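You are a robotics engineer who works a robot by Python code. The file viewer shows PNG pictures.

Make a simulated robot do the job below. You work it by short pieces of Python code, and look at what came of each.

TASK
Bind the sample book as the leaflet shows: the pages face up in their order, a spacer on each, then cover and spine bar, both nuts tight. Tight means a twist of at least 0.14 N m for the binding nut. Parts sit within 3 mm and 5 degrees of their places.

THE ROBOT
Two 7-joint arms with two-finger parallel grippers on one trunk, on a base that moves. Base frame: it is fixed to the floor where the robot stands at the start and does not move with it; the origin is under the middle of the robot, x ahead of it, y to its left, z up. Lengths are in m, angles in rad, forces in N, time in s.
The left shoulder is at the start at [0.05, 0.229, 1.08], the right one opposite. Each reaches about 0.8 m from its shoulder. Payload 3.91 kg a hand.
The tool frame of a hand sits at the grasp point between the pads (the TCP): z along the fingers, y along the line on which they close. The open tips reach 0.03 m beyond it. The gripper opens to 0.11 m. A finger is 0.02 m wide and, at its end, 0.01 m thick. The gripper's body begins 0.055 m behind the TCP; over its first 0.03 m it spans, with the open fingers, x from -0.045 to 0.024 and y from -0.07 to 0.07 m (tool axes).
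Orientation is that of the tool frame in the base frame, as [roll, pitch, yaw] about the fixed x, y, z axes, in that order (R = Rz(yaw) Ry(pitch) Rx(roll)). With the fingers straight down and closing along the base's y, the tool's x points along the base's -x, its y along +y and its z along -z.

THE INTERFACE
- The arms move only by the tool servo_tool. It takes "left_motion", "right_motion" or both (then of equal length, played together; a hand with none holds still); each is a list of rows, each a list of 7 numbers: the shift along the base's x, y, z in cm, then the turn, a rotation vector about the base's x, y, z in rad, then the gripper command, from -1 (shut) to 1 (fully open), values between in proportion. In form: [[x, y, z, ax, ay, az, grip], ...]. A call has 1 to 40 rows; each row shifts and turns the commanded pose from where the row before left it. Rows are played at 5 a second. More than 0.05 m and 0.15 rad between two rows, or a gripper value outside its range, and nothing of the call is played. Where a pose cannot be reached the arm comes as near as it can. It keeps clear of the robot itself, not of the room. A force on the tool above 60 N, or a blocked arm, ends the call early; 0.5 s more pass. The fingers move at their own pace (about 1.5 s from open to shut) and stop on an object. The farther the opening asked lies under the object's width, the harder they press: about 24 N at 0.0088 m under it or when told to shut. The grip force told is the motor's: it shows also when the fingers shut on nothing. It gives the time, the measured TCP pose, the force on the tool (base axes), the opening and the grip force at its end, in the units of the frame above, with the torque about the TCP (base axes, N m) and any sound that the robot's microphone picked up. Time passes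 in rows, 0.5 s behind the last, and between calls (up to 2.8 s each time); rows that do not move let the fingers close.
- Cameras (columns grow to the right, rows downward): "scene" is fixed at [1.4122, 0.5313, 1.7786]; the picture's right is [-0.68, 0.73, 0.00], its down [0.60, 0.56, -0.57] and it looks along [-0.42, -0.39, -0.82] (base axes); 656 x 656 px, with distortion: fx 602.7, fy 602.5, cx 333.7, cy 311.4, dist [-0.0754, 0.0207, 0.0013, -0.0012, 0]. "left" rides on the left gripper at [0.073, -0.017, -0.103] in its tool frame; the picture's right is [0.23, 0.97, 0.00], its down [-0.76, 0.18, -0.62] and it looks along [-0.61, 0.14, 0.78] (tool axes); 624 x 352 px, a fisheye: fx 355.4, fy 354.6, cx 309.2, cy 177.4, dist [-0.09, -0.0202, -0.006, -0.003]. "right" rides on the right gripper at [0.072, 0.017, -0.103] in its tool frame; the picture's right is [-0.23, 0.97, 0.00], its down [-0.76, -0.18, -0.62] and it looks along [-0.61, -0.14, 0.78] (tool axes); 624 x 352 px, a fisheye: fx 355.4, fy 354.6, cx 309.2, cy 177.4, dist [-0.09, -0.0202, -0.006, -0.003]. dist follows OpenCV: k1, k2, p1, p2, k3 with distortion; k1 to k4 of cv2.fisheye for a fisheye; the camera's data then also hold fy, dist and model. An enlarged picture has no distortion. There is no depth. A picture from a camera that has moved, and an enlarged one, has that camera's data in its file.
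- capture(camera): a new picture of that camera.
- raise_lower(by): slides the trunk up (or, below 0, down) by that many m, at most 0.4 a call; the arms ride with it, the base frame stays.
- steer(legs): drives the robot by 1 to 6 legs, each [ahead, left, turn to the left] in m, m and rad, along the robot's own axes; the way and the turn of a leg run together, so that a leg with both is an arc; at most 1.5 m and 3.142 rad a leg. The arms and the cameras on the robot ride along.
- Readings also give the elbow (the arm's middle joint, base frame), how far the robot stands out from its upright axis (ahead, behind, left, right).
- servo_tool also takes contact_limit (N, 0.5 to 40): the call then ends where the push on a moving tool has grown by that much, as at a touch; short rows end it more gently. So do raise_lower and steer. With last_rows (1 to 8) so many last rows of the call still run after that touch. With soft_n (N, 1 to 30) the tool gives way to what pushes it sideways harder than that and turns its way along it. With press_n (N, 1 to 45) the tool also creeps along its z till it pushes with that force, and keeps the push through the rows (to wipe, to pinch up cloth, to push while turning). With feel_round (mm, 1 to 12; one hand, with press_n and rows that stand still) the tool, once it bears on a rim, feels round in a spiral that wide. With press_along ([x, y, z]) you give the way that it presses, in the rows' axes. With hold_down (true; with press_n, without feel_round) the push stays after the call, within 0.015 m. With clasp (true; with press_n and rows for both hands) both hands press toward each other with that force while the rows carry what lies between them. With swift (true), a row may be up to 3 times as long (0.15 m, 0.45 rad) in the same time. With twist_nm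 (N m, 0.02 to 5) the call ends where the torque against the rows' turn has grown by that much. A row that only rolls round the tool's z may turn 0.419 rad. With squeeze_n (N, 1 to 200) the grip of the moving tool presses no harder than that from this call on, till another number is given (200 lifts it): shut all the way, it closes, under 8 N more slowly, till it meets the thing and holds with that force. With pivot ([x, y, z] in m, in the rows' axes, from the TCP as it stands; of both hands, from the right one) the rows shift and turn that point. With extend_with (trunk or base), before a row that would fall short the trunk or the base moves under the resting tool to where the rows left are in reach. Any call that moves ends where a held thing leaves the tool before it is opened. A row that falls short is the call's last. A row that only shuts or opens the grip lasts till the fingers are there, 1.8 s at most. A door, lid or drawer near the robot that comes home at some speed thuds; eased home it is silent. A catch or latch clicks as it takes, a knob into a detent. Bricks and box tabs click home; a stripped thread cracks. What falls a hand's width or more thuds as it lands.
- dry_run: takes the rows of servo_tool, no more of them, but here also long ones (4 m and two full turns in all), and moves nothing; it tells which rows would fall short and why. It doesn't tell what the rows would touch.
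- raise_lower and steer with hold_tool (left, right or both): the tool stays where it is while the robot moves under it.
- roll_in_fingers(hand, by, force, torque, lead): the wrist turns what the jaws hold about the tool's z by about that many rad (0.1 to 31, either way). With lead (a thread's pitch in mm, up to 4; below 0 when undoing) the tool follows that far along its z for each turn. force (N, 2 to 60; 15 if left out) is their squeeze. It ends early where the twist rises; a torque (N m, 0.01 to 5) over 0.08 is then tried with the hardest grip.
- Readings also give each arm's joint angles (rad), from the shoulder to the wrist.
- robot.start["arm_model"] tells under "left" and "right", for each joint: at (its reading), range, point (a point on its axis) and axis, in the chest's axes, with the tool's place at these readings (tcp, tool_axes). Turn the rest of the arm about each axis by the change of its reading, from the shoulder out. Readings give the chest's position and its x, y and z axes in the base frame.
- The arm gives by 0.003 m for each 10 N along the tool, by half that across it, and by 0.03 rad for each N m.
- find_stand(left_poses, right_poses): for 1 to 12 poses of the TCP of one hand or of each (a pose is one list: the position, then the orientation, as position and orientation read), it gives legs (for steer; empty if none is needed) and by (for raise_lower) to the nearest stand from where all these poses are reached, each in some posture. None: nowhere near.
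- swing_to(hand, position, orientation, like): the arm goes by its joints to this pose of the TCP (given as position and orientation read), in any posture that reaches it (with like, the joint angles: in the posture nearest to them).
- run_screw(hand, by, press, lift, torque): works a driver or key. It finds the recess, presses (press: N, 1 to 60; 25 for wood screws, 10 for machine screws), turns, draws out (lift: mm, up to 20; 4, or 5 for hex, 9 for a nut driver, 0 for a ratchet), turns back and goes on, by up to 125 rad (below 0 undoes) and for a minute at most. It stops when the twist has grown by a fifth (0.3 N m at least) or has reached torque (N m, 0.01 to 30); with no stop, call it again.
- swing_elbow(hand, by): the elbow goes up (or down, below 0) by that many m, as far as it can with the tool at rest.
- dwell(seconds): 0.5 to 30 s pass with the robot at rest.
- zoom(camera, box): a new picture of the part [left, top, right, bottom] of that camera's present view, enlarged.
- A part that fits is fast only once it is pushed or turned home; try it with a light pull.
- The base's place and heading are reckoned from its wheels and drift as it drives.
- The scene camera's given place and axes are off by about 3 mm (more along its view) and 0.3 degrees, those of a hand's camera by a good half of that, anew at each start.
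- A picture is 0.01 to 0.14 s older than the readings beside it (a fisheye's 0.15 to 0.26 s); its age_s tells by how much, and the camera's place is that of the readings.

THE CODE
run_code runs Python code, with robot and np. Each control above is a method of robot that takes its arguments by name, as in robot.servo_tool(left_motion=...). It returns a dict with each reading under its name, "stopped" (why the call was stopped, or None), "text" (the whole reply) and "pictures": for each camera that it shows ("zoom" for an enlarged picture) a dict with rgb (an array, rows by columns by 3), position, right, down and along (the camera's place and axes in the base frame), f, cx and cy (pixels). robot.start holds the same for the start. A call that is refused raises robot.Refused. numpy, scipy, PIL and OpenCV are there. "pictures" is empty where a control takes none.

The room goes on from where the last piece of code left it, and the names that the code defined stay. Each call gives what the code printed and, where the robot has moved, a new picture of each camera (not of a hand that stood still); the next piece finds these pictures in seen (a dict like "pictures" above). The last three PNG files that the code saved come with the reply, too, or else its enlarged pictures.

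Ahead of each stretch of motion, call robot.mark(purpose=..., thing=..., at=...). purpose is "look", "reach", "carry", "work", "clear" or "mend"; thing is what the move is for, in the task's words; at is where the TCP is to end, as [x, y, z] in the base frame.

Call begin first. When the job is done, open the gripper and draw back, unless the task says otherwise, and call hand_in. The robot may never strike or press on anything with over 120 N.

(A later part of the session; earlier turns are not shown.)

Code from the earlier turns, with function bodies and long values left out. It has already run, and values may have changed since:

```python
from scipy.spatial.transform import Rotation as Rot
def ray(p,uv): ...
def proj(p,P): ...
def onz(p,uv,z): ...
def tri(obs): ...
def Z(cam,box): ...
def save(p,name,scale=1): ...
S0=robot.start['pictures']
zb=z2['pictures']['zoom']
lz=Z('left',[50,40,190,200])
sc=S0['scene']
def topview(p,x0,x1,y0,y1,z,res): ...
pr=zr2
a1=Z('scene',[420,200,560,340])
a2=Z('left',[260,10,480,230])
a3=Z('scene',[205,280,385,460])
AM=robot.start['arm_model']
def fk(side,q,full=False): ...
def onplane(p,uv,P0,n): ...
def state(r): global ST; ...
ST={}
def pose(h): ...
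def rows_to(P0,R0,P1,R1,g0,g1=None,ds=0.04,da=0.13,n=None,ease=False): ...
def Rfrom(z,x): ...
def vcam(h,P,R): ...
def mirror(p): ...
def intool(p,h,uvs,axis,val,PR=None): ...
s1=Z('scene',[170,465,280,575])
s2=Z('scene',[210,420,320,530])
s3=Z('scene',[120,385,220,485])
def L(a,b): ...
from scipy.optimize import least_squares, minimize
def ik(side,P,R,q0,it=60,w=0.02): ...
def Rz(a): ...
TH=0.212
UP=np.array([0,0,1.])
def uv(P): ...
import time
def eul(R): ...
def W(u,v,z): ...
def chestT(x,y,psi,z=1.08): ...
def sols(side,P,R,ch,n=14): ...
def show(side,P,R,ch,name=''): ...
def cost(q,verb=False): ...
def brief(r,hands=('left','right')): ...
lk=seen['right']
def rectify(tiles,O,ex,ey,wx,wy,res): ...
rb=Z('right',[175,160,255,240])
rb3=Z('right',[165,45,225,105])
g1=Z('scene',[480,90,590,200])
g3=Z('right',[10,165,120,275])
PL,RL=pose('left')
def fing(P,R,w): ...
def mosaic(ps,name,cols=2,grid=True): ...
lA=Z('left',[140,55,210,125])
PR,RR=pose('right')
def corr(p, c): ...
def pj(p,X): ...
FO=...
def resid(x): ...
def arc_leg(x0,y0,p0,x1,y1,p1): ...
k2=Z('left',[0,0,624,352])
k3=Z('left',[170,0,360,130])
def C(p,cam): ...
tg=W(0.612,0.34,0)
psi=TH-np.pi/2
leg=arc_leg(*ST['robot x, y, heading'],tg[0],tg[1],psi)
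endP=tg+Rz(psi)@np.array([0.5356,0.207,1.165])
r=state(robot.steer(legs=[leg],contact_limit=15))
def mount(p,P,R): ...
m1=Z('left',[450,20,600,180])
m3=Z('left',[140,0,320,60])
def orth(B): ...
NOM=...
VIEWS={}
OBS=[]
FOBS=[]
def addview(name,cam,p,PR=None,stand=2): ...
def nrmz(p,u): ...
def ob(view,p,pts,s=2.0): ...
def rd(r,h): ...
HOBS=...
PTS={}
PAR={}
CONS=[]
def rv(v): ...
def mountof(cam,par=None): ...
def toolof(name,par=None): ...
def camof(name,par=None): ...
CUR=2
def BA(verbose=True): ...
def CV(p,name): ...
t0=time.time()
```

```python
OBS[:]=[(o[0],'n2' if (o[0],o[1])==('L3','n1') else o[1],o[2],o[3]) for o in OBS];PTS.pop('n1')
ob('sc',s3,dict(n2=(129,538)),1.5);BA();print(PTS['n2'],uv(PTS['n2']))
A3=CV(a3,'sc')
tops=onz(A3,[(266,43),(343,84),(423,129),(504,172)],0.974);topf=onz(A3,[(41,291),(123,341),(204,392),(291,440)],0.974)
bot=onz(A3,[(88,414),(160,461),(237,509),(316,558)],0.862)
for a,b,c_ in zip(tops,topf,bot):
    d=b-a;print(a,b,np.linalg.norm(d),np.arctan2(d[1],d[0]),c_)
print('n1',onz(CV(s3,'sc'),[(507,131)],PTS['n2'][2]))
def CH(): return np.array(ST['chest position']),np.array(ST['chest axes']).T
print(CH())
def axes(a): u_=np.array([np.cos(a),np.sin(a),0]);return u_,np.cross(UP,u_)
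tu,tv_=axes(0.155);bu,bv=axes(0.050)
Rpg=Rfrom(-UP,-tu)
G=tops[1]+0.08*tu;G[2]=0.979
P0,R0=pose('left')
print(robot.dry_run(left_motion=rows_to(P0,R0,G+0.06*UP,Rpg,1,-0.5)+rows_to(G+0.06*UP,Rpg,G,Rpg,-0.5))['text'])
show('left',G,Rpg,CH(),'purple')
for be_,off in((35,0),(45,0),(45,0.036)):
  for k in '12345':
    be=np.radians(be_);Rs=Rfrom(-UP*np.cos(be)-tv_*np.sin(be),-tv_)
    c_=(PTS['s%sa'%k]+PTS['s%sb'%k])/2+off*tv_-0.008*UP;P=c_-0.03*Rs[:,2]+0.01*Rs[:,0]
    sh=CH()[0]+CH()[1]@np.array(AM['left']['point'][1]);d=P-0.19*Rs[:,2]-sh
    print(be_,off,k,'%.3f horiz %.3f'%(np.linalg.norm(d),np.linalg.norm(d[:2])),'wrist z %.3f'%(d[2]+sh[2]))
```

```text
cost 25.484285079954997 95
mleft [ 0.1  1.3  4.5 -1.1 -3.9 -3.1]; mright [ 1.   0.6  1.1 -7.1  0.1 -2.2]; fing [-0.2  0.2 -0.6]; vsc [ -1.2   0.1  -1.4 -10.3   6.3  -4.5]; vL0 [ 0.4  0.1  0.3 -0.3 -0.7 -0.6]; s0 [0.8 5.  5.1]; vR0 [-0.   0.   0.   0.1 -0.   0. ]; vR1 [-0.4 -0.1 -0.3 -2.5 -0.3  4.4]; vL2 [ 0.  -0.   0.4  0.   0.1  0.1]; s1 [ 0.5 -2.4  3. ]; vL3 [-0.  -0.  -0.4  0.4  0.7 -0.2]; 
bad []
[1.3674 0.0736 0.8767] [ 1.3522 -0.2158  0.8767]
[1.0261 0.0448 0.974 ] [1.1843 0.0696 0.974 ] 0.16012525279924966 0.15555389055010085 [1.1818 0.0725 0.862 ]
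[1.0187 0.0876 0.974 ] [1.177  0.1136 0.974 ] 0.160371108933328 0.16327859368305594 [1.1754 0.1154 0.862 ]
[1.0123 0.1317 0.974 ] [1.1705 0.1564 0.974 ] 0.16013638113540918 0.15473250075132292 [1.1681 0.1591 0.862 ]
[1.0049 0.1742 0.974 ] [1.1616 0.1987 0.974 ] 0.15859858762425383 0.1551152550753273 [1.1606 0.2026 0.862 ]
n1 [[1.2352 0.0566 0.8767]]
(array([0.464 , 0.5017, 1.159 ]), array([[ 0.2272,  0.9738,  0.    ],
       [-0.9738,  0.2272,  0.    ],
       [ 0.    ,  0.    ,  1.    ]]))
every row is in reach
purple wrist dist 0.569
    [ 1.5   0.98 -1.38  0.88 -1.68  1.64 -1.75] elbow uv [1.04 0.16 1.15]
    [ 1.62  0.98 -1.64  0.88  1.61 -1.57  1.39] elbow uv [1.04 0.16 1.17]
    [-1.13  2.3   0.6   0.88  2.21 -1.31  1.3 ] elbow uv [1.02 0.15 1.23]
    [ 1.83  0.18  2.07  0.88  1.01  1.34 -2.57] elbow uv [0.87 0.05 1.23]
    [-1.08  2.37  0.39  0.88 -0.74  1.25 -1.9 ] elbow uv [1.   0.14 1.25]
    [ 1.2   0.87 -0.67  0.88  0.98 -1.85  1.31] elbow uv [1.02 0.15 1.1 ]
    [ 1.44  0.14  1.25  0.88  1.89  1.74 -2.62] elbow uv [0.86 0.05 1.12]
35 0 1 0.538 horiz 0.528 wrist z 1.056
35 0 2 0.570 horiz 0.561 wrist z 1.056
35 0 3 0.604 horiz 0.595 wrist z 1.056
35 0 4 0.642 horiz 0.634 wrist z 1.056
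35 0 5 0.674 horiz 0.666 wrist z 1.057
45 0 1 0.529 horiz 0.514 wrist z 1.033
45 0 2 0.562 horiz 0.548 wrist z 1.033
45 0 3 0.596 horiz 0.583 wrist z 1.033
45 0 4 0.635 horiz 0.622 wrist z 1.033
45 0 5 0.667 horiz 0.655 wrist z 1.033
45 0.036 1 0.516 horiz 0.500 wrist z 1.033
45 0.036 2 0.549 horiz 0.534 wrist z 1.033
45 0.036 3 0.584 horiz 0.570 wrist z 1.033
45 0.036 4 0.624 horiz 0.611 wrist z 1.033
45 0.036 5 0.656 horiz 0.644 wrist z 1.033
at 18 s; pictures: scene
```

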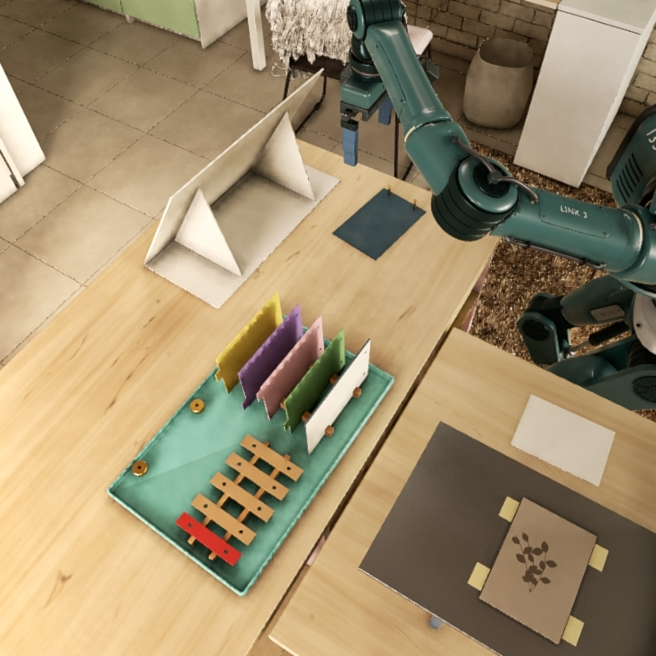

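```python
from scipy.spatial.transform import Slerp
def meanpose(h,p):
    P,R=pose(h);B=orth(np.stack([p['right'],p['down'],p['along']],1));Rm=orth(R+B@NOM[h][1].T)
    return (P+(p['position']-Rm@NOM[h][0]))/2,Rm
CMD={'left':list(meanpose('left',m1))+[1.0],'right':list(meanpose('right',robot.capture(camera='right')['pictures']['right']))+[1.0]}
def gw(w): return float(np.clip(w/0.055-1,-1,1))
def path(h,wps,ds=0.04,da=0.13,blend=0.03,n=None,start=None):
    # wps: list of (P,R,g); None keeps the value before
    st=start or CMD[h];Ps=[np.array(st[0])];Rs=[st[1]];gs=[st[2]]
    for w in wps:
        Ps.append(Ps[-1] if w[0] is None else np.array(w[0],float));Rs.append(Rs[-1] if w[1] is None else w[1]);gs.append(gs[-1] if len(w)<3 or w[2] is None else w[2])
    Ps=np.array(Ps);seg=[max(np.linalg.norm(Ps[i+1]-Ps[i])/ds,np.linalg.norm(Rot.from_matrix(Rs[i+1]@Rs[i].T).as_rotvec())/da,1e-3) for i in range(len(Ps)-1)]
    T=np.r_[0,np.cumsum(seg)];sl=Slerp(T,Rot.from_matrix(np.array(Rs)))
    lin=lambda t:np.array([np.interp(t,T,Ps[:,k]) for k in range(3)])
    def pos(t):
        for i in range(1,len(T)-1):
            l0=np.linalg.norm(Ps[i]-Ps[i-1]);l1=np.linalg.norm(Ps[i+1]-Ps[i])
            if min(l0,l1)<1e-5 or blend<=0: continue
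            b=min(blend,l0/2,l1/2);a0=T[i]-seg[i-1]*b/l0;a1=T[i]+seg[i]*b/l1
            if a0<t<a1:
                s=(t-a0)/(a1-a0);return (1-s)**2*lin(a0)+2*s*(1-s)*Ps[i]+s*s*lin(a1)
        return lin(t)
    n0=int(np.ceil(T[-1]))+(1 if T[-1]>1.5 else 0);n=max(n or 0,n0,1)
    wgt=np.ones(n)
    if n>=3: wgt[0]=wgt[-1]=0.5
    ts=np.minimum(np.cumsum(wgt)/wgt.sum()*T[-1],T[-1]);rows=[];P,R=Ps[0],Rs[0]
    for t in ts:
        P1=pos(t);R1=sl(t).as_matrix()
        rows.append(list(map(float,np.r_[(P1-P)*100,Rot.from_matrix(R1@R.T).as_rotvec(),np.interp(t,T,gs)])));P,R=P1,R1
    return rows
def apply(h,rows):
    for w in rows: CMD[h][0]=CMD[h][0]+np.array(w[:3])/100;CMD[h][1]=rv(w[3:6])@CMD[h][1];CMD[h][2]=w[6]
def still(g,n=1): return [[0,0,0,0,0,0,float(g)] for _ in range(n)]
def go(left=None,right=None,dry=False,quiet=False,**kw):
    a={}
    if left and right:
        n=max(len(left),len(right));left=left+still(left[-1][6],n-len(left));right=right+still(right[-1][6],n-len(right))
    if left:a['left_motion']=left
    if right:a['right_motion']=right
    if dry: print(len(left or right),robot.dry_run(**a)['text']);return
    r=state(robot.servo_tool(**a,**kw))
    extra={k:v for k,v in r.items() if k not in robot.start and 'joints allow' not in k}
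    for h,rows in(('left',left),('right',right)):
        if not rows: continue
        apply(h,rows)
        if r['stopped'] or any(k in kw for k in('press_n','soft_n')):
            CMD[h][0],CMD[h][1]=pose(h)
        P,R=pose(h)
        if not quiet: print(h,'P',P,'err mm',((P-CMD[h][0])*1000).round(1),'mrad',(Rot.from_matrix(R@CMD[h][1].T).as_rotvec()*1000).round(0),'F',r[h+'_wrist_force'],'M',r[h+'_moment'],'w',r[h+'_gripper_width'],'g',r[h+'_grip_force'],'\n   q',r[h+'_joint angles'],'elbow',uv(r[h+'_elbow']).round(3))
    print('t',r['time'],'stopped',r['stopped'],extra,'chest z',r['chest position'][2]);return r
def mark(p,t,at): robot.mark(purpose=p,thing=t,at=[float(x) for x in at])
pm=(PTS['p1']+PTS['p2'])/2;d=PTS['p2']-PTS['p1'];print(pm,np.arctan2(-d[0],d[1]))
E0=pm-0.013*bu;E0[2]=0.975
al=np.radians(-3);Rho=Rfrom(bu*np.cos(al)-UP*np.sin(al),UP);Pho=E0-0.010*bu
tu,tv_=axes(0.157);Rpg=Rfrom(-UP,-tu)
G=(tops[1]+topf[1])/2-0.005*tu;G[2]=0.979
lrows=path('left',[(G+0.065*UP,Rpg,gw(0.028))],n=17)
rrows=path('right',[(Pho-0.1*bu+0.02*UP,Rho,gw(0.04)),(Pho,None)],blend=0.08)
lrows=path('left',[(G+0.065*UP,Rpg,gw(0.028))],n=len(rrows))
go(lrows,rrows,dry=True)
```

```text
[0.6263 0.0007 0.8954] 0.05068273887742217
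19 every row is in reach
at 18 s; pictures: scene
```

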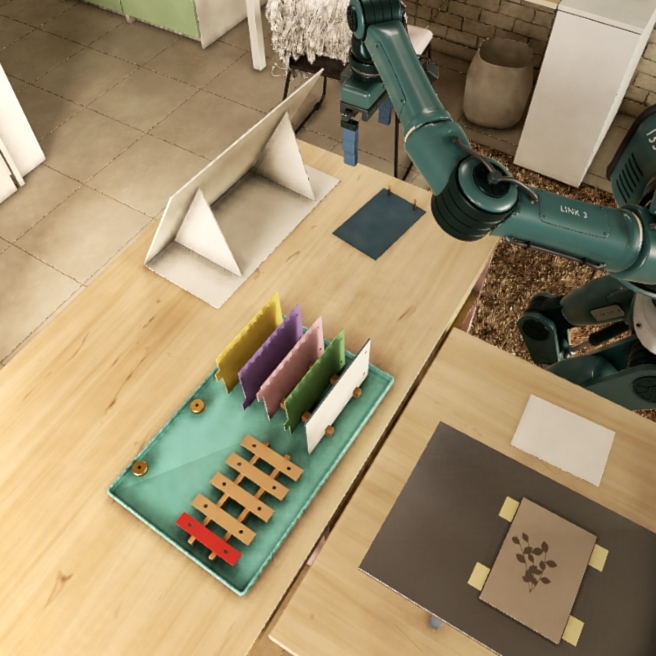

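```python
mark('reach','purple page',G)
r=go(lrows,rrows)
```

```text
left P [1.0919 0.1003 1.0432] err mm [-1.   0.5 -0.8] mrad [0. 1. 2.] F [-0.3, 0.9, 0.0] M [0.01, 0.04, -0.01] w 0.0279 g 0.2 
   q [1.812, 0.963, -1.752, 0.876, -1.478, 1.672, -1.737] elbow [1.036 0.164 1.2  ]
right P [0.6042 0.0004 0.9746] err mm [ 0.9  0.8 -0.4] mrad [-4.  5. -6.] F [0.2, 0.2, -0.9] M [-0.03, 0.01, -0.02] w 0.0396 g 0.1 
   q [1.04, 0.572, -1.405, 1.461, -0.026, 0.546, -2.007] elbow [0.184 0.103 1.023]
t 22.6 stopped None {'stops so far': 1} chest z 1.1586
at 23 s; pictures: scene, right, left
```

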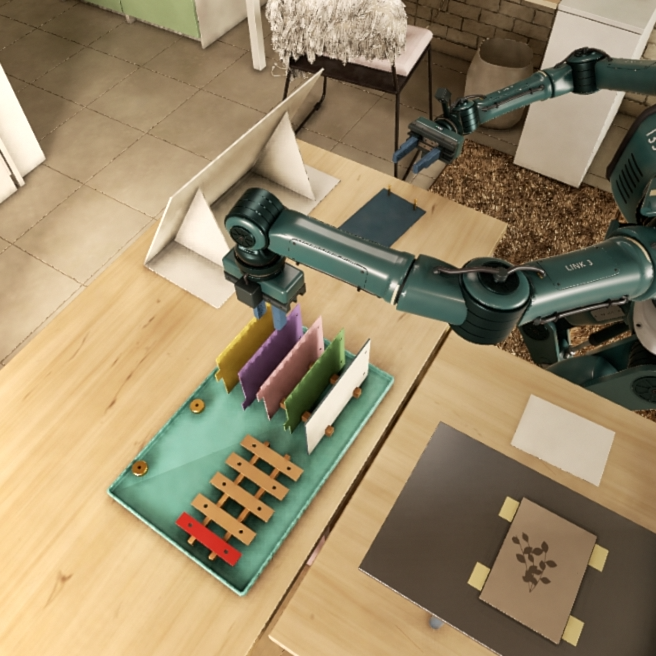

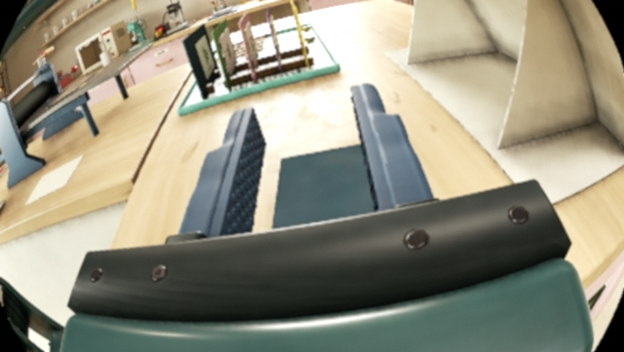

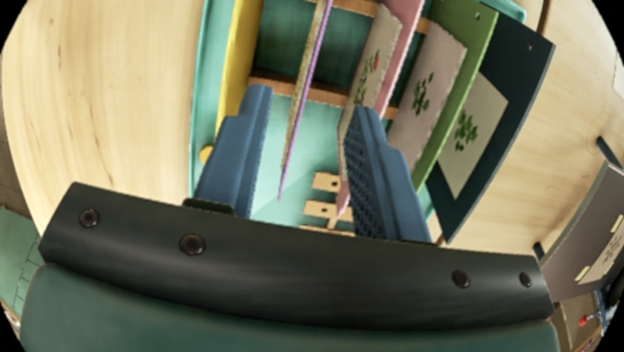

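```python
def Rplace(pitch,yaw=0.0507,al=np.radians(-3)):
    u_,v_=axes(yaw);a=u_*np.cos(pitch)-UP*np.sin(pitch)
    return Rfrom(a*np.cos(al)-v_*np.sin(al),v_)
Pp=Pho.copy();Pp[2]=0.89
go(right=path('right',[(Pho-0.04*UP,Rplace(0.12)),(Pp,None)]),dry=True)
show('right',Pp,Rplace(0.12),CH(),'place')
addview('L4','left',seen['left']);addview('R4','right',seen['right'])
n1_=Z('left',[230,0,410,240]);n2_=Z('left',[400,0,570,250]);n3_=Z('right',[170,0,350,120]);n4_=Z('scene',[370,90,480,200])
mosaic([n1_,n2_],'m1.png');mosaic([n3_],'m2.png',1);save(n4_,'m3.png')
```

```text
15 every row is in reach
place wrist dist 0.514
    [ 0.52  0.19 -0.49  1.28 -1.38  1.06 -2.95] elbow uv [0.29 0.17 0.9 ]
    [ 1.42  0.4  -2.2   1.28 -2.36 -0.75 -0.94] elbow uv [0.23 0.05 1.1 ]
    [ 0.55  0.24 -0.59  1.28  1.86 -1.    0.17] elbow uv [0.27 0.16 0.91]
    [ 1.31  0.46 -1.99  1.28  0.52  0.68  2.34] elbow uv [0.22 0.06 1.08]
at 23 s; pictures: scene, m1.png, m2.png, m3.png
```

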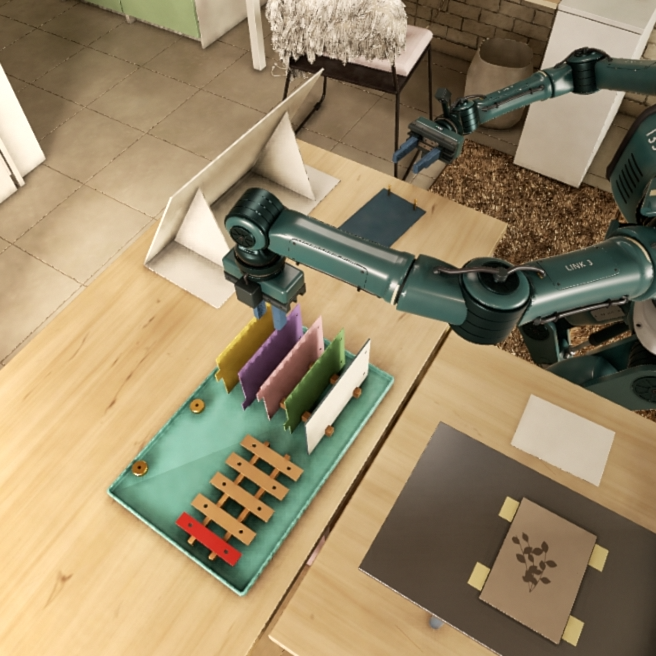

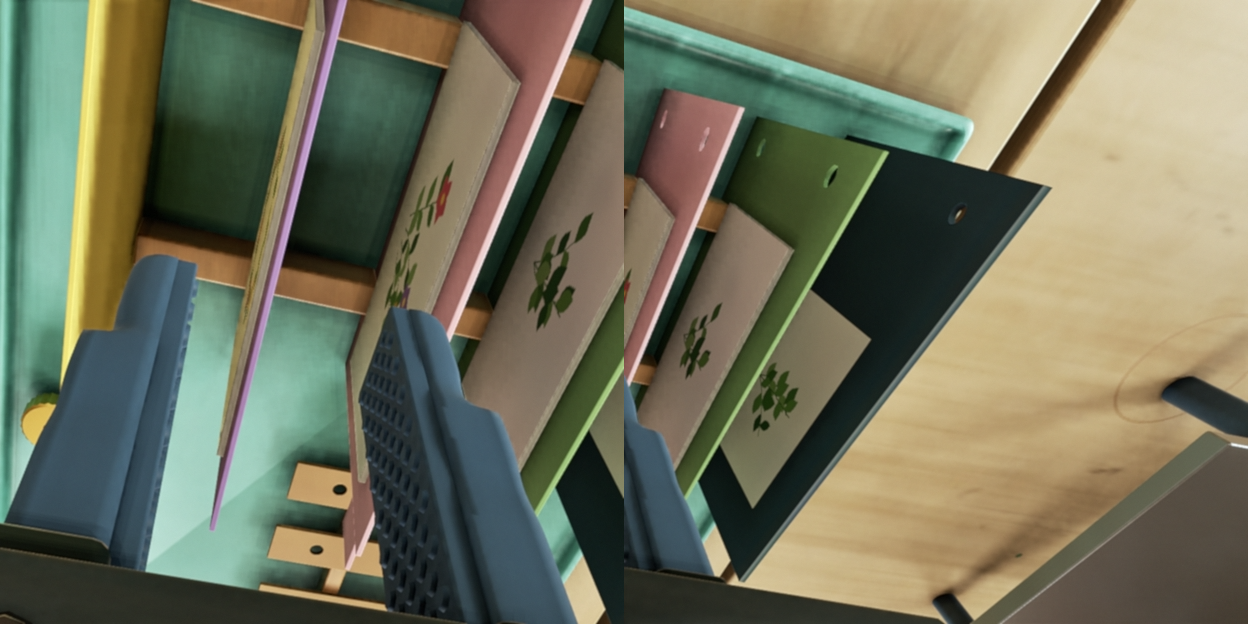

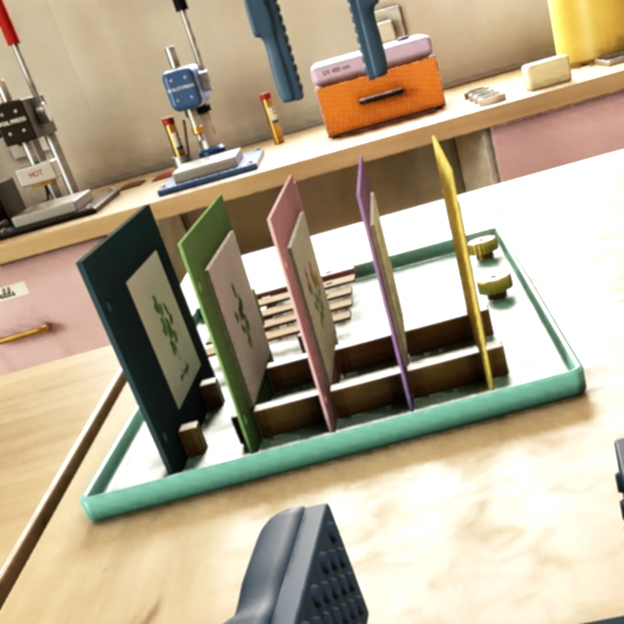

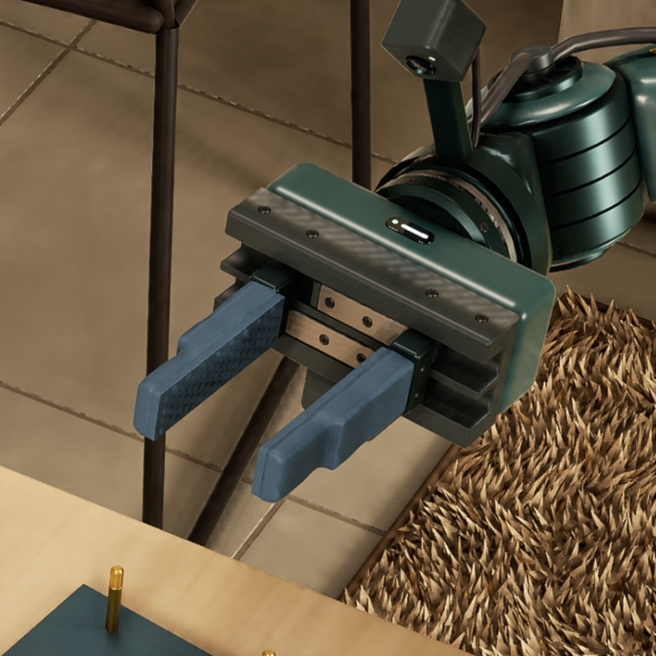

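```python
ob('L4',n1_,dict(puf=(213,529),s1a=(339,489),s2a=(317,550)))
ob('L4',n2_,dict(pi=(118,107),gr=(263,153),cov=(427,188),covf=(121,579)))
ob('R4',n3_,dict(cov=(79,262),covf=(149,205),gr=(178,245),grf=(222,195),pi=(267,219),puf=(362,156),yef=(434,135)))
for sx,sy,u in((1,-1,(196,264)),(1,1,(392,308)),(-1,1,(359,390))): FOBS.append(('left',sx,sy,0.0279,nrmz(n1_,u),2.0/n1_['f']))
FOBS.append(('right',1,-1,0.0396,nrmz(n3_,(328,504)),2.0/n3_['f']))
for sx,sy,u in((-1,1,(153,440)),(1,-1,(257,448)),(-1,-1,(251,493))): HOBS.append(('sc','R4',sx,sy,0.0396,nrmz(n4_,u),3/n4_['f']))
BA()
for n in('p1','p2','c1','puf','pi','gr','cov','s1a','s2a'): print(n,PTS[n])
P,R=toolof('L4');print('tool true-cmd',(P-CMD['left'][0])*1000,(toolof('R4')[0]-CMD['right'][0])*1000)
e=onz(CV(n1_,'L4'),[(341,0),(213,529)],PTS['puf'][2]);print('purple edge in tool',(e-P)@R*1000)
```

```text
cost 64.21176742212185 136
mleft [-0.1  1.2  2.4 -3.6 -3.1 -3.1]; mright [ 1.   1.3 -1.1 -3.7  0.  -2.7]; fing [-0.1  1.1 -0.3]; vsc [  1.8   4.2   2.6 -11.9   5.3  -4.3]; vL0 [ 0.4  0.5  0.4  0.1 -0.9 -0.3]; s0 [-0.1  5.7  4.8]; vR0 [ 0.  -0.1 -0.  -0.3 -0.  -0.3]; vR1 [-0.4 -0.3 -0.5 -5.  -0.   4.8]; vL2 [ 0.  -0.   0.3  0.1  0.1  0.1]; s1 [ 0.8 -2.3  2.6]; vL3 [ 0.3 -0.1 -0.6 -0.   0.7 -0.5]; vL4 [-0.1  0.1 -0.3  0.  -0.1 -0.1]; vR4 [-0.3 -0.   0.7  0.7 -1.2  0.1]; 
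bad []
p1 [ 0.6277 -0.0336  0.8949]
p2 [0.6244 0.0346 0.8949]
c1 [ 0.6158 -0.0573  0.8633]
puf [1.1794 0.1135 0.9734]
pi [1.0138 0.1318 0.9739]
gr [1.0072 0.1757 0.9741]
cov [0.9964 0.2217 0.9784]
s1a [1.2226 0.1797 0.8777]
s2a [1.2596 0.1853 0.8778]
tool true-cmd [-0.3494  0.0693 -0.96  ] [ 0.3665  0.7047 -0.127 ]
purple edge in tool [[ 48.6102  -0.5909  69.6632]
 [-88.0789  -0.2353  69.7343]]
at 23 s; pictures: none, as the robot has not moved
```

```python
Pg=CMD['left'][0]-0.0675*UP
mark('reach','purple page',Pg)
r=go(path('left',[(Pg,None,gw(0.016))],ds=0.022)+still(-1))
```

```text
left P [1.0933 0.0989 0.9746] err mm [ 0.4 -0.9 -1.9] mrad [4. 1. 3.] F [1.0, 0.3, -0.4] M [0.11, 0.04, 0.0] w 0.0027 g 23.8 
   q [1.676, 0.984, -1.752, 0.911, -1.47, 1.536, -1.721] elbow [1.04  0.163 1.175]
t 24.6 stopped None {'stops so far': 1} chest z 1.1586
at 25 s; pictures: scene, left
```

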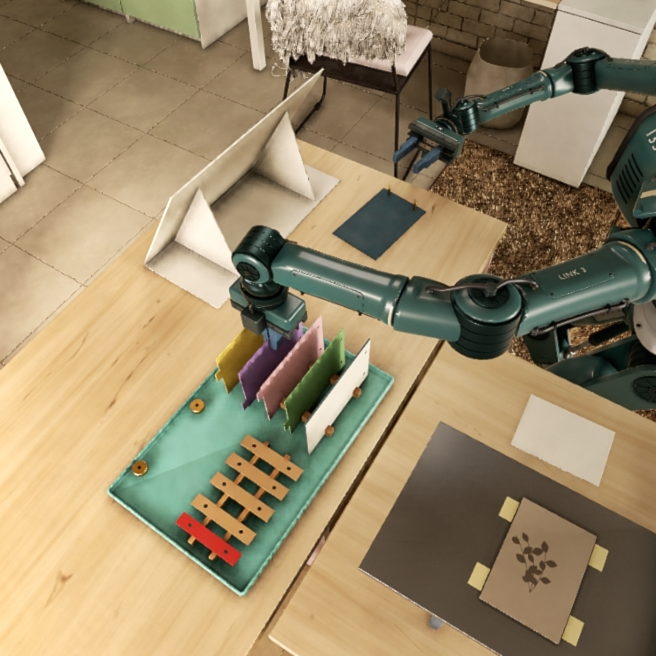

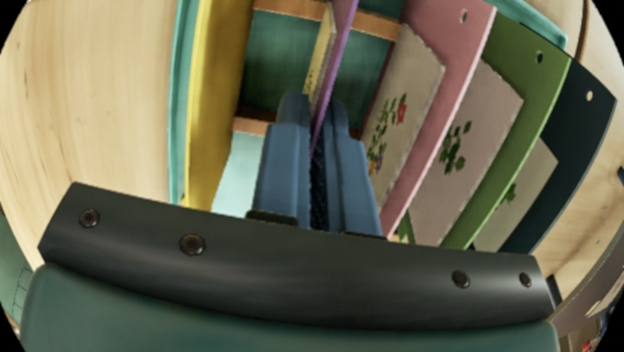

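```python
def carry_page(sp,mid,dry=False,side=0.0025,out=0.18,thing=''):
    P=CMD['left'][0];E=CMD['right'][0]+0.010*bu
    T=E+sp*bu+mid*UP;R=Rfrom(-UP,-bu)
    w1=P+0.04*UP+side*tv_;w2=w1-out*tu;w2[2]=T[2]
    rows=path('left',[(P+0.012*UP+side*tv_,None),(w1,None),(w2,None),(T+0.075*bu,R),(T+0.03*bu,None)],ds=0.032,blend=0.025)
    rows=[list(np.array(rows[0])*np.r_[[.5]*6,1])]*2+rows[1:]
    rows+=[[*(-1.0*bu),0,0,0,-1]]*3
    rows=[list(map(float,x)) for x in rows]
    if not dry: mark('carry',thing,T)
    return go(rows,dry=dry)
carry_page(0.072,0.058,dry=True)
r=carry_page(0.072,0.058,thing='purple page')
```

```text
19 every row is in reach
left P [0.6849 0.0031 1.0312] err mm [-0.3 -0.6 -1.8] mrad [0. 3. 5.] F [0.2, 0.2, -0.9] M [-0.02, 0.02, -0.02] w 0.0027 g 24.0 
   q [1.758, 0.394, -1.663, 1.33, -1.396, 1.588, -0.819] elbow [0.896 0.058 1.211]
t 28.8 stopped None {'stops so far': 1} chest z 1.1584
at 29 s; pictures: scene, left
```

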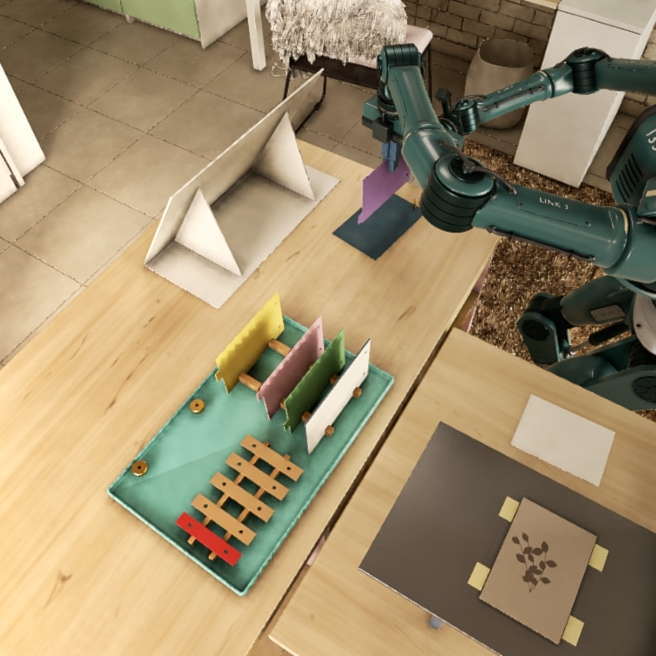

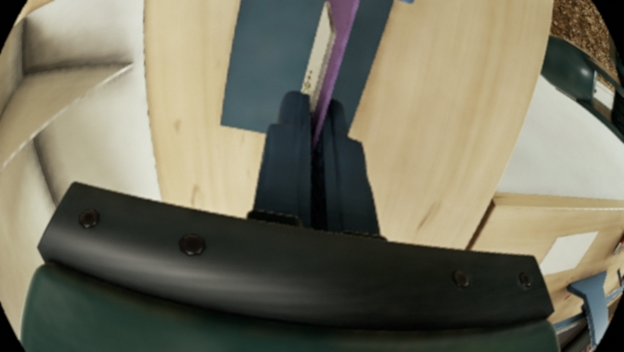

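```python
rc=robot.capture(camera='right')['pictures']['right']
h1=Z('right',[200,0,420,220]);h2=Z('left',[190,0,500,30])
mosaic([h1,h2],'m1.png');save(rc,'m2.png')
```

```text
at 29 s; pictures: m1.png, m2.png
```

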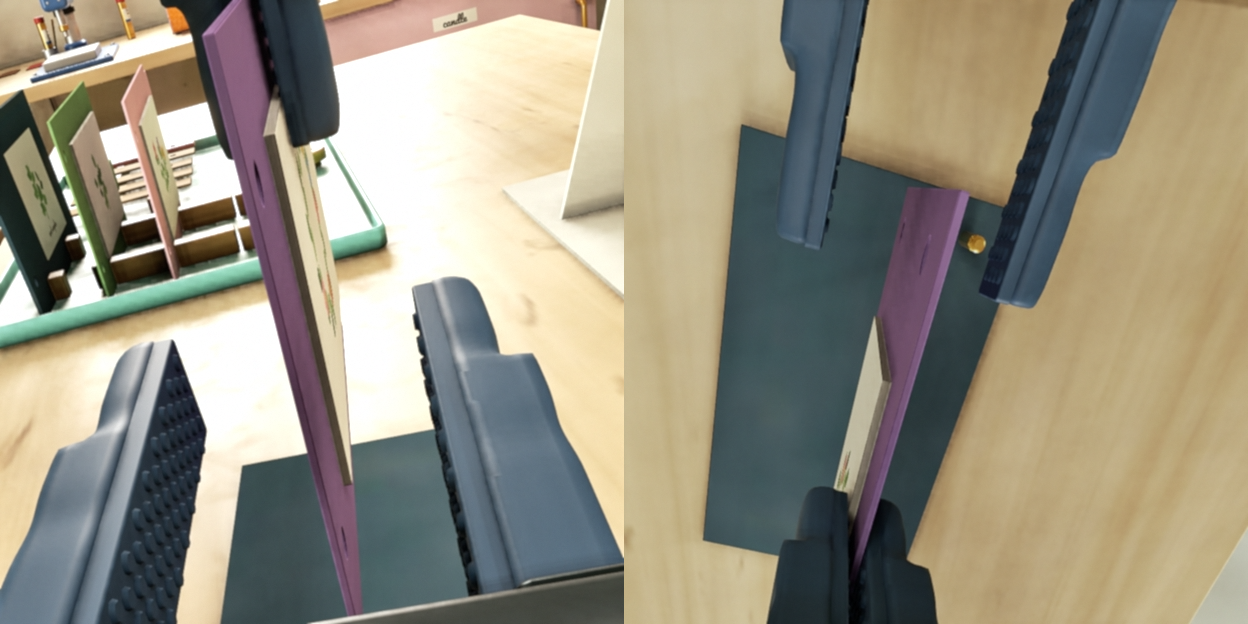

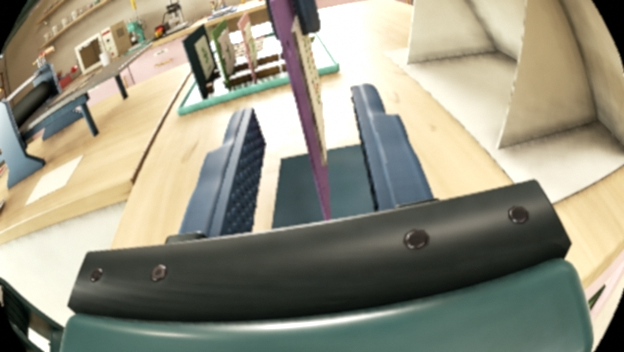

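```python
addview('L5','left',h2)
ob('L5',h2,dict(c4=(79,540),c1=(117,125),p2=(352,243)))
for sx,sy,u in((1,1,(197,249)),(1,-1,(373,297))): HOBS.append(('L5','R4',sx,sy,0.0396,nrmz(h2,u),2/h2['f']))
ob('L5',h2,dict(k0=(341,191),k1=(301,252),k2=(279,230)));ob('R4',h1,dict(k0=(209,34),k1=(258,185),k2=(344,545)))
BA()
P,R=toolof('R4')
for n in('k0','k1','k2'): print(n,(PTS[n]-P)@R*1000)
for n in('p1','p2','c1'): print(n,PTS[n])
```

```text
cost 81.36239782843485 149
mleft [-0.1  1.6  2.5 -3.3 -2.6 -3.1]; mright [ 0.9  1.8 -1.  -2.7  0.5 -2.8]; fing [-0.1  0.8 -1.1]; vsc [  2.8   4.8   3.8 -11.5   6.2  -3.6]; vL0 [ 0.4  0.6 -0.  -0.1 -0.7 -0.4]; s0 [-1.7  4.7  4.2]; vR0 [ 0.  -0.1 -0.  -0.3 -0.  -0.3]; vR1 [-0.5 -0.5 -0.5 -4.9 -0.6  5.4]; vL2 [-0.  -0.   0.4  0.1  0.2  0.2]; s1 [-0.5 -2.8  3.4]; vL3 [-0.1 -0.2 -0.2 -0.3  1.8 -0.1]; vL4 [-0.4 -0.1 -0.4 -0.2  0.1  0.2]; vR4 [-1.   0.   0.6  0.5 -1.1  0. ]; vL5 [ 4.4  0.2  0.2  1.4 -0.5 -0.2]; 
bad []
k0 [55.0956  0.9292 15.6283]
k1 [33.2488  1.0799 24.068 ]
k2 [-36.2481  -0.3543  20.5604]
p1 [ 0.6266 -0.0346  0.8944]
p2 [0.623  0.0334 0.8944]
c1 [ 0.6146 -0.0583  0.8628]
at 29 s; pictures: none, as the robot has not moved
```

```python
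def Rsp(be,yaw):
    u_,v_=axes(yaw);be=np.radians(be);return Rfrom(-UP*np.cos(be)-v_*np.sin(be),-v_)
pm=(PTS['p1']+PTS['p2'])/2
def handover(thing,hole,pitch=np.radians(6.5),zh=0.902,be=35,al=np.radians(-3),yaw=0.0507,off=np.zeros(3),dry=False):
    Rp=Rplace(pitch,yaw,al);Hm=pm.copy()+off;Hm[2]=zh;Pp=Hm-Rp@hole
    P0,R0,_=CMD['right'];Rm=Slerp([0,1],Rot.from_matrix([R0,Rp]))(0.55).as_matrix()
    rr=still(-1,2)+path('right',[(P0-0.012*UP,Rm,-1),(Pp+0.012*UP,Rp),(Pp,None)],ds=0.02,da=0.135,start=[P0,R0,-1],blend=0.01)
    Pl,Rl,_=CMD['left'];Rv=Rsp(be,0.0507);Pv=pm-0.010*bu+0.015*bv;Pv[2]=0.995
    Rlm=Slerp([0,1],Rot.from_matrix([Rl,Rv]))(0.6).as_matrix()
    ll=path('left',[(Pl+0.04*UP,None,gw(0.04)),(Pl+0.04*UP+0.02*bv,Rlm,gw(0.07)),(Pv,Rv)],ds=0.03,start=[Pl,Rl,gw(0.02)],n=len(rr)+1)
    if dry: go(ll,rr,dry=True);return
    mark('reach',thing,P0);go(right=still(-1))
    mark('carry',thing,Pp);go(left=still(gw(0.02)),quiet=True)
    return go(ll,rr)
hole=np.array([-0.0015,0,0.0223])
handover('purple page',hole,dry=True)
```

```text
17 every row is in reach
at 29 s; pictures: scene
```

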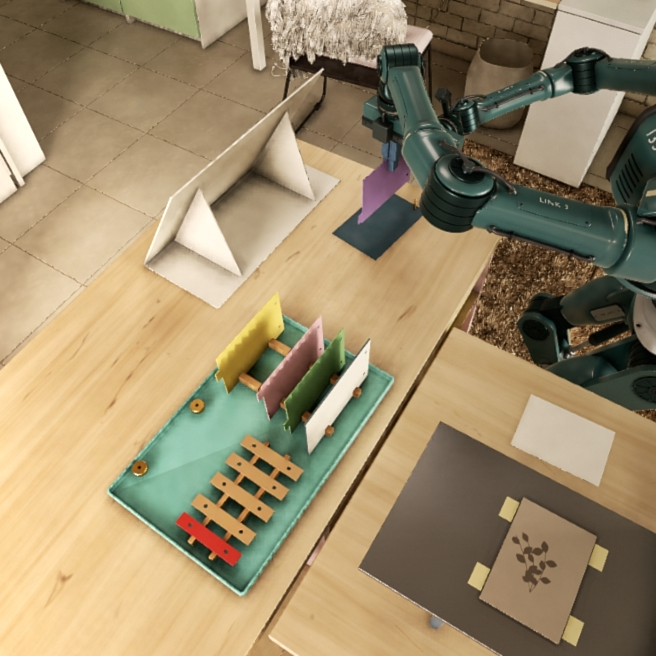

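```python
def handover(thing,hole,pitch=np.radians(6.5),zh=0.902,be=35,al=np.radians(-3),yaw=0.0507,off=np.zeros(3),dry=False):
    Rp=Rplace(pitch,yaw,al);Hm=pm.copy()+off;Hm[2]=zh;Pp=Hm-Rp@hole
    P0,R0,_=CMD['right'];Rm=Slerp([0,1],Rot.from_matrix([R0,Rp]))(0.55).as_matrix()
    rr=still(-1,2)+path('right',[(P0-0.012*UP,Rm,-1),(Pp+0.012*UP,Rp),(Pp,None)],ds=0.02,da=0.135,start=[P0,R0,-1],blend=0.01)
    Pl,Rl,_=CMD['left'];Rv=Rsp(be,0.0507);Pv=pm-0.010*bu+0.015*bv;Pv[2]=0.995
    Rlm=Slerp([0,1],Rot.from_matrix([Rl,Rv]))(0.6).as_matrix()
    ll=path('left',[(Pl+0.04*UP,None,gw(0.04)),(Pl+0.04*UP+0.02*bv,Rlm,gw(0.07)),(Pv,Rv)],ds=0.03,start=[Pl,Rl,gw(0.02)],n=len(rr)+1)
    if dry: go(ll,rr,dry=True);return
    mark('reach',thing,P0);r=go(right=still(-1))
    assert r['right_gripper_width']<0.004 and r['right_grip_force']>15
    print('left F',r['left_wrist_force'],r['left_moment'])
    mark('carry',thing,Pp)
    return go(still(gw(0.02))+ll,still(-1)+rr)
r=handover('purple page',hole)
```

```text
right P [0.6038 0.0002 0.9746] err mm [ 0.5  0.6 -0.4] mrad [ 1. -0. -0.] F [0.7, 0.0, -0.1] M [0.11, -0.1, -0.01] w 0.0009 g 24.2 
   q [1.04, 0.574, -1.405, 1.461, -0.024, 0.548, -2.005] elbow [0.184 0.102 1.023]
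t 29.8 stopped None {'left_mean force': [-0.19, 0.02, -0.12], 'right_mean force': [-0.11, -0.3, -0.22], 'stops so far': 1} chest z 1.1584
left F [0.2, 0.1, 0.7] [-0.12, 0.16, -0.03]
left P [0.614  0.0154 0.9944] err mm [-0.1  1.5 -0.6] mrad [-4.  0. -0.] F [0.3, -0.9, 0.7] M [-0.01, 0.02, 0.01] w 0.0702 g 0.0 
   q [1.709, 0.445, -1.763, 1.883, -2.103, 1.248, 1.393] elbow [0.91  0.062 1.197]
right P [ 0.6027 -0.0021  0.9031] err mm [ 0.1 -0.7 -1.4] mrad [-3.  3. -1.] F [-0.2, -0.1, -0.7] M [-0.01, 0.02, -0.01] w 0.0009 g 24.3 
   q [0.656, 0.358, -0.806, 1.304, -1.054, 0.859, -3.016] elbow [0.239 0.146 0.935]
t 34.0 stopped None {'stops so far': 1} chest z 1.1592
at 34 s; pictures: scene, right, left
```

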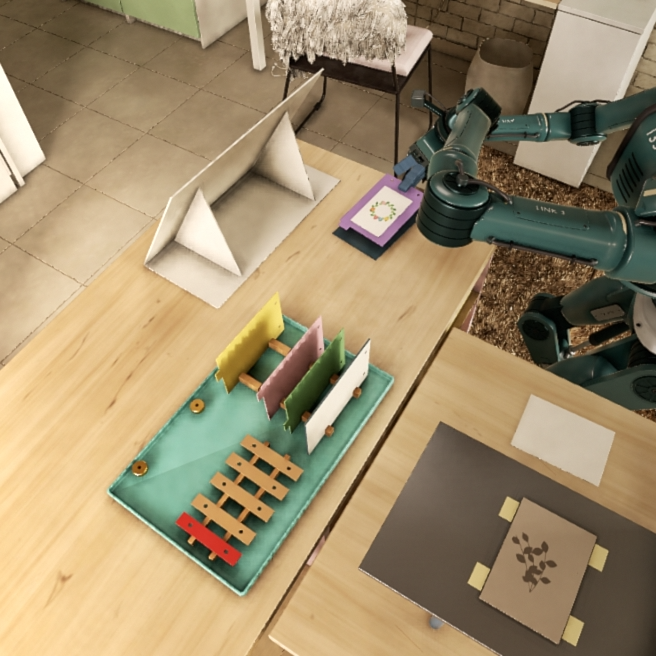

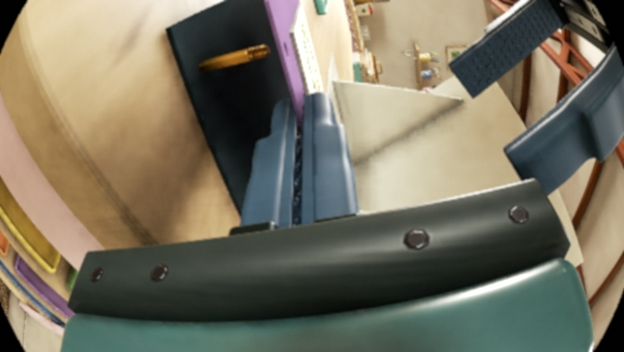

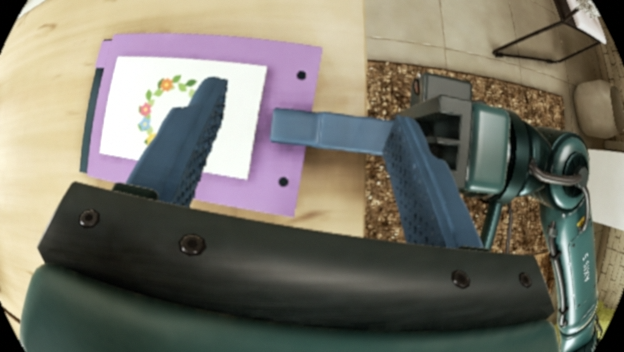

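```python
addview('L6','left',seen['left']);addview('R6','right',seen['right'])
u1=Z('left',[270,45,330,105]);u2=Z('left',[252,150,312,210]);u3=Z('right',[190,0,320,110]);u4=Z('scene',[345,150,455,260])
mosaic([u1,u2],'m1.png');save(u3,'m2.png');save(u4,'m3.png')
print(proj(CV(u1,'L6'),[PTS['p1']]),proj(CV(u2,'L6'),[PTS['p2']]),proj(CV(u3,'R6'),[PTS['p2'],PTS['c2']]))
```

```text
[[246.5598 315.9022]] [[231.0264 301.2625]] [[415.9141 341.0335]
 [-79.0981 175.4288]]
at 34 s; pictures: m1.png, m2.png, m3.png
```

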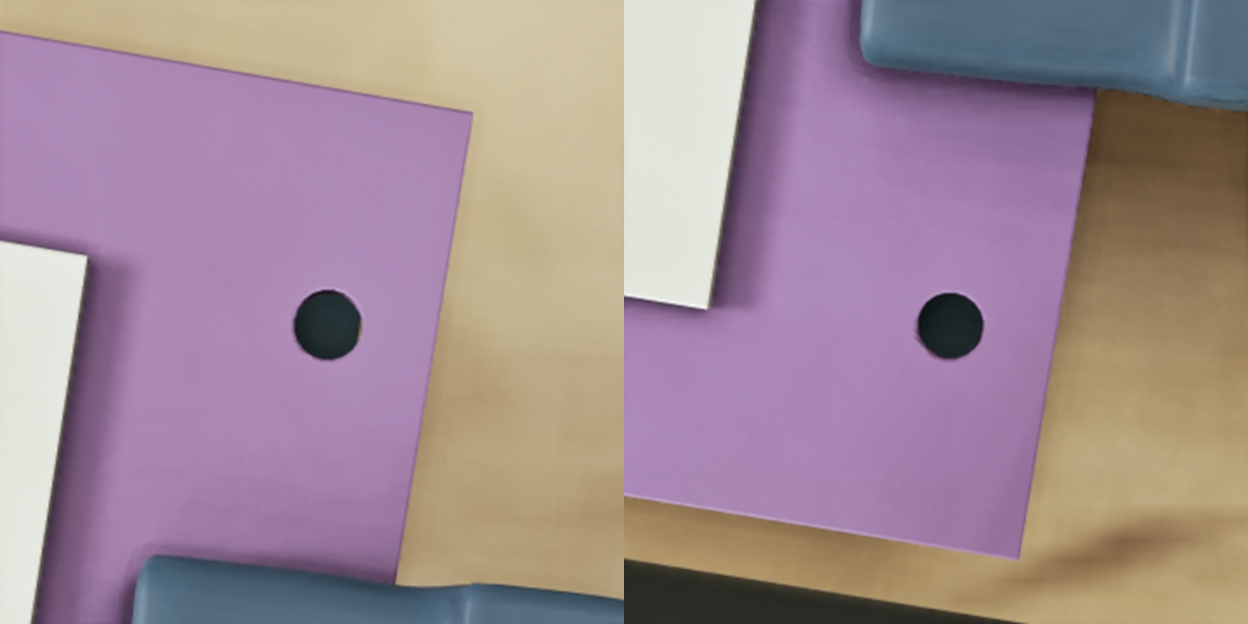

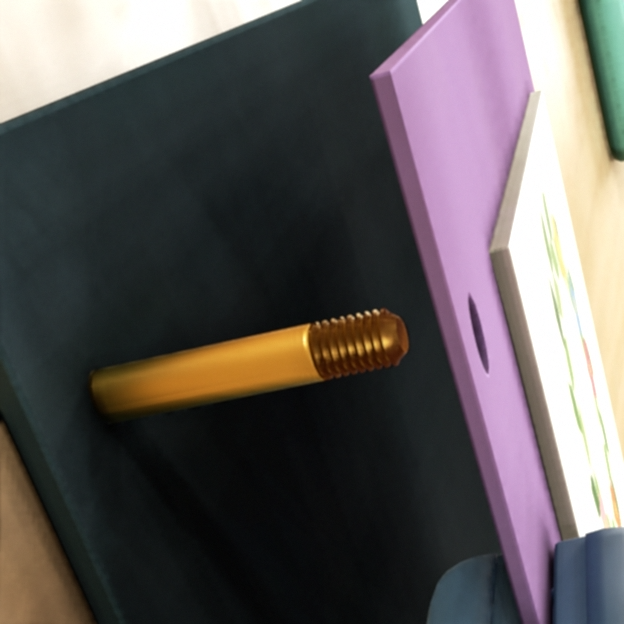

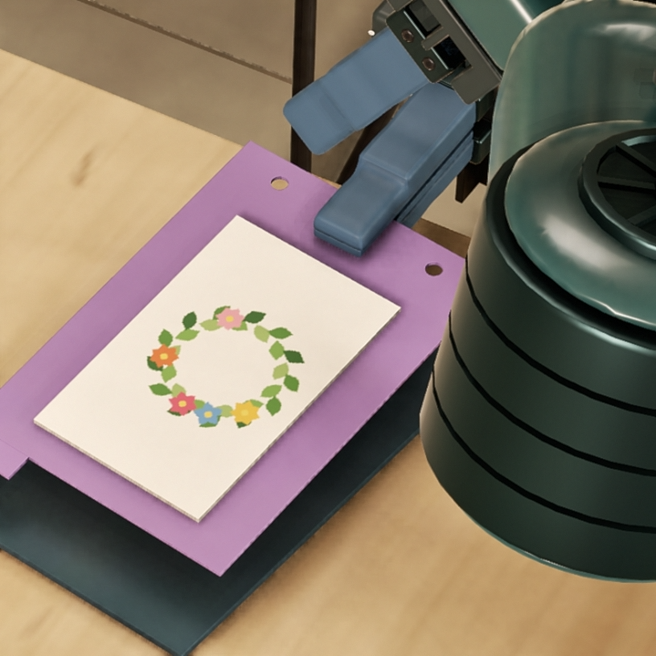

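```python
u5=Z('left',[60,30,180,190]);u6=Z('right',[150,0,290,130]);u7=Z('scene',[320,180,430,290])
save(u5,'m1.png');save(u6,'m2.png');save(u7,'m3.png')
print(proj(CV(u5,'L6'),[PTS['c3'],PTS['c4']]),proj(CV(u6,'R6'),[PTS['c2'],PTS['c3'],PTS['p2']]),proj(CV(u7,'sc'),[PTS['c3'],PTS['c4']]))
```

```text
[[217.2012 543.9898]
 [284.2269  92.7098]] [[135.4038 182.7055]
 [549.1707   2.1527]
 [555.0156 323.0853]] [[332.5704 478.1971]
 [ 72.427  319.062 ]]
at 34 s; pictures: m1.png, m2.png, m3.png
```

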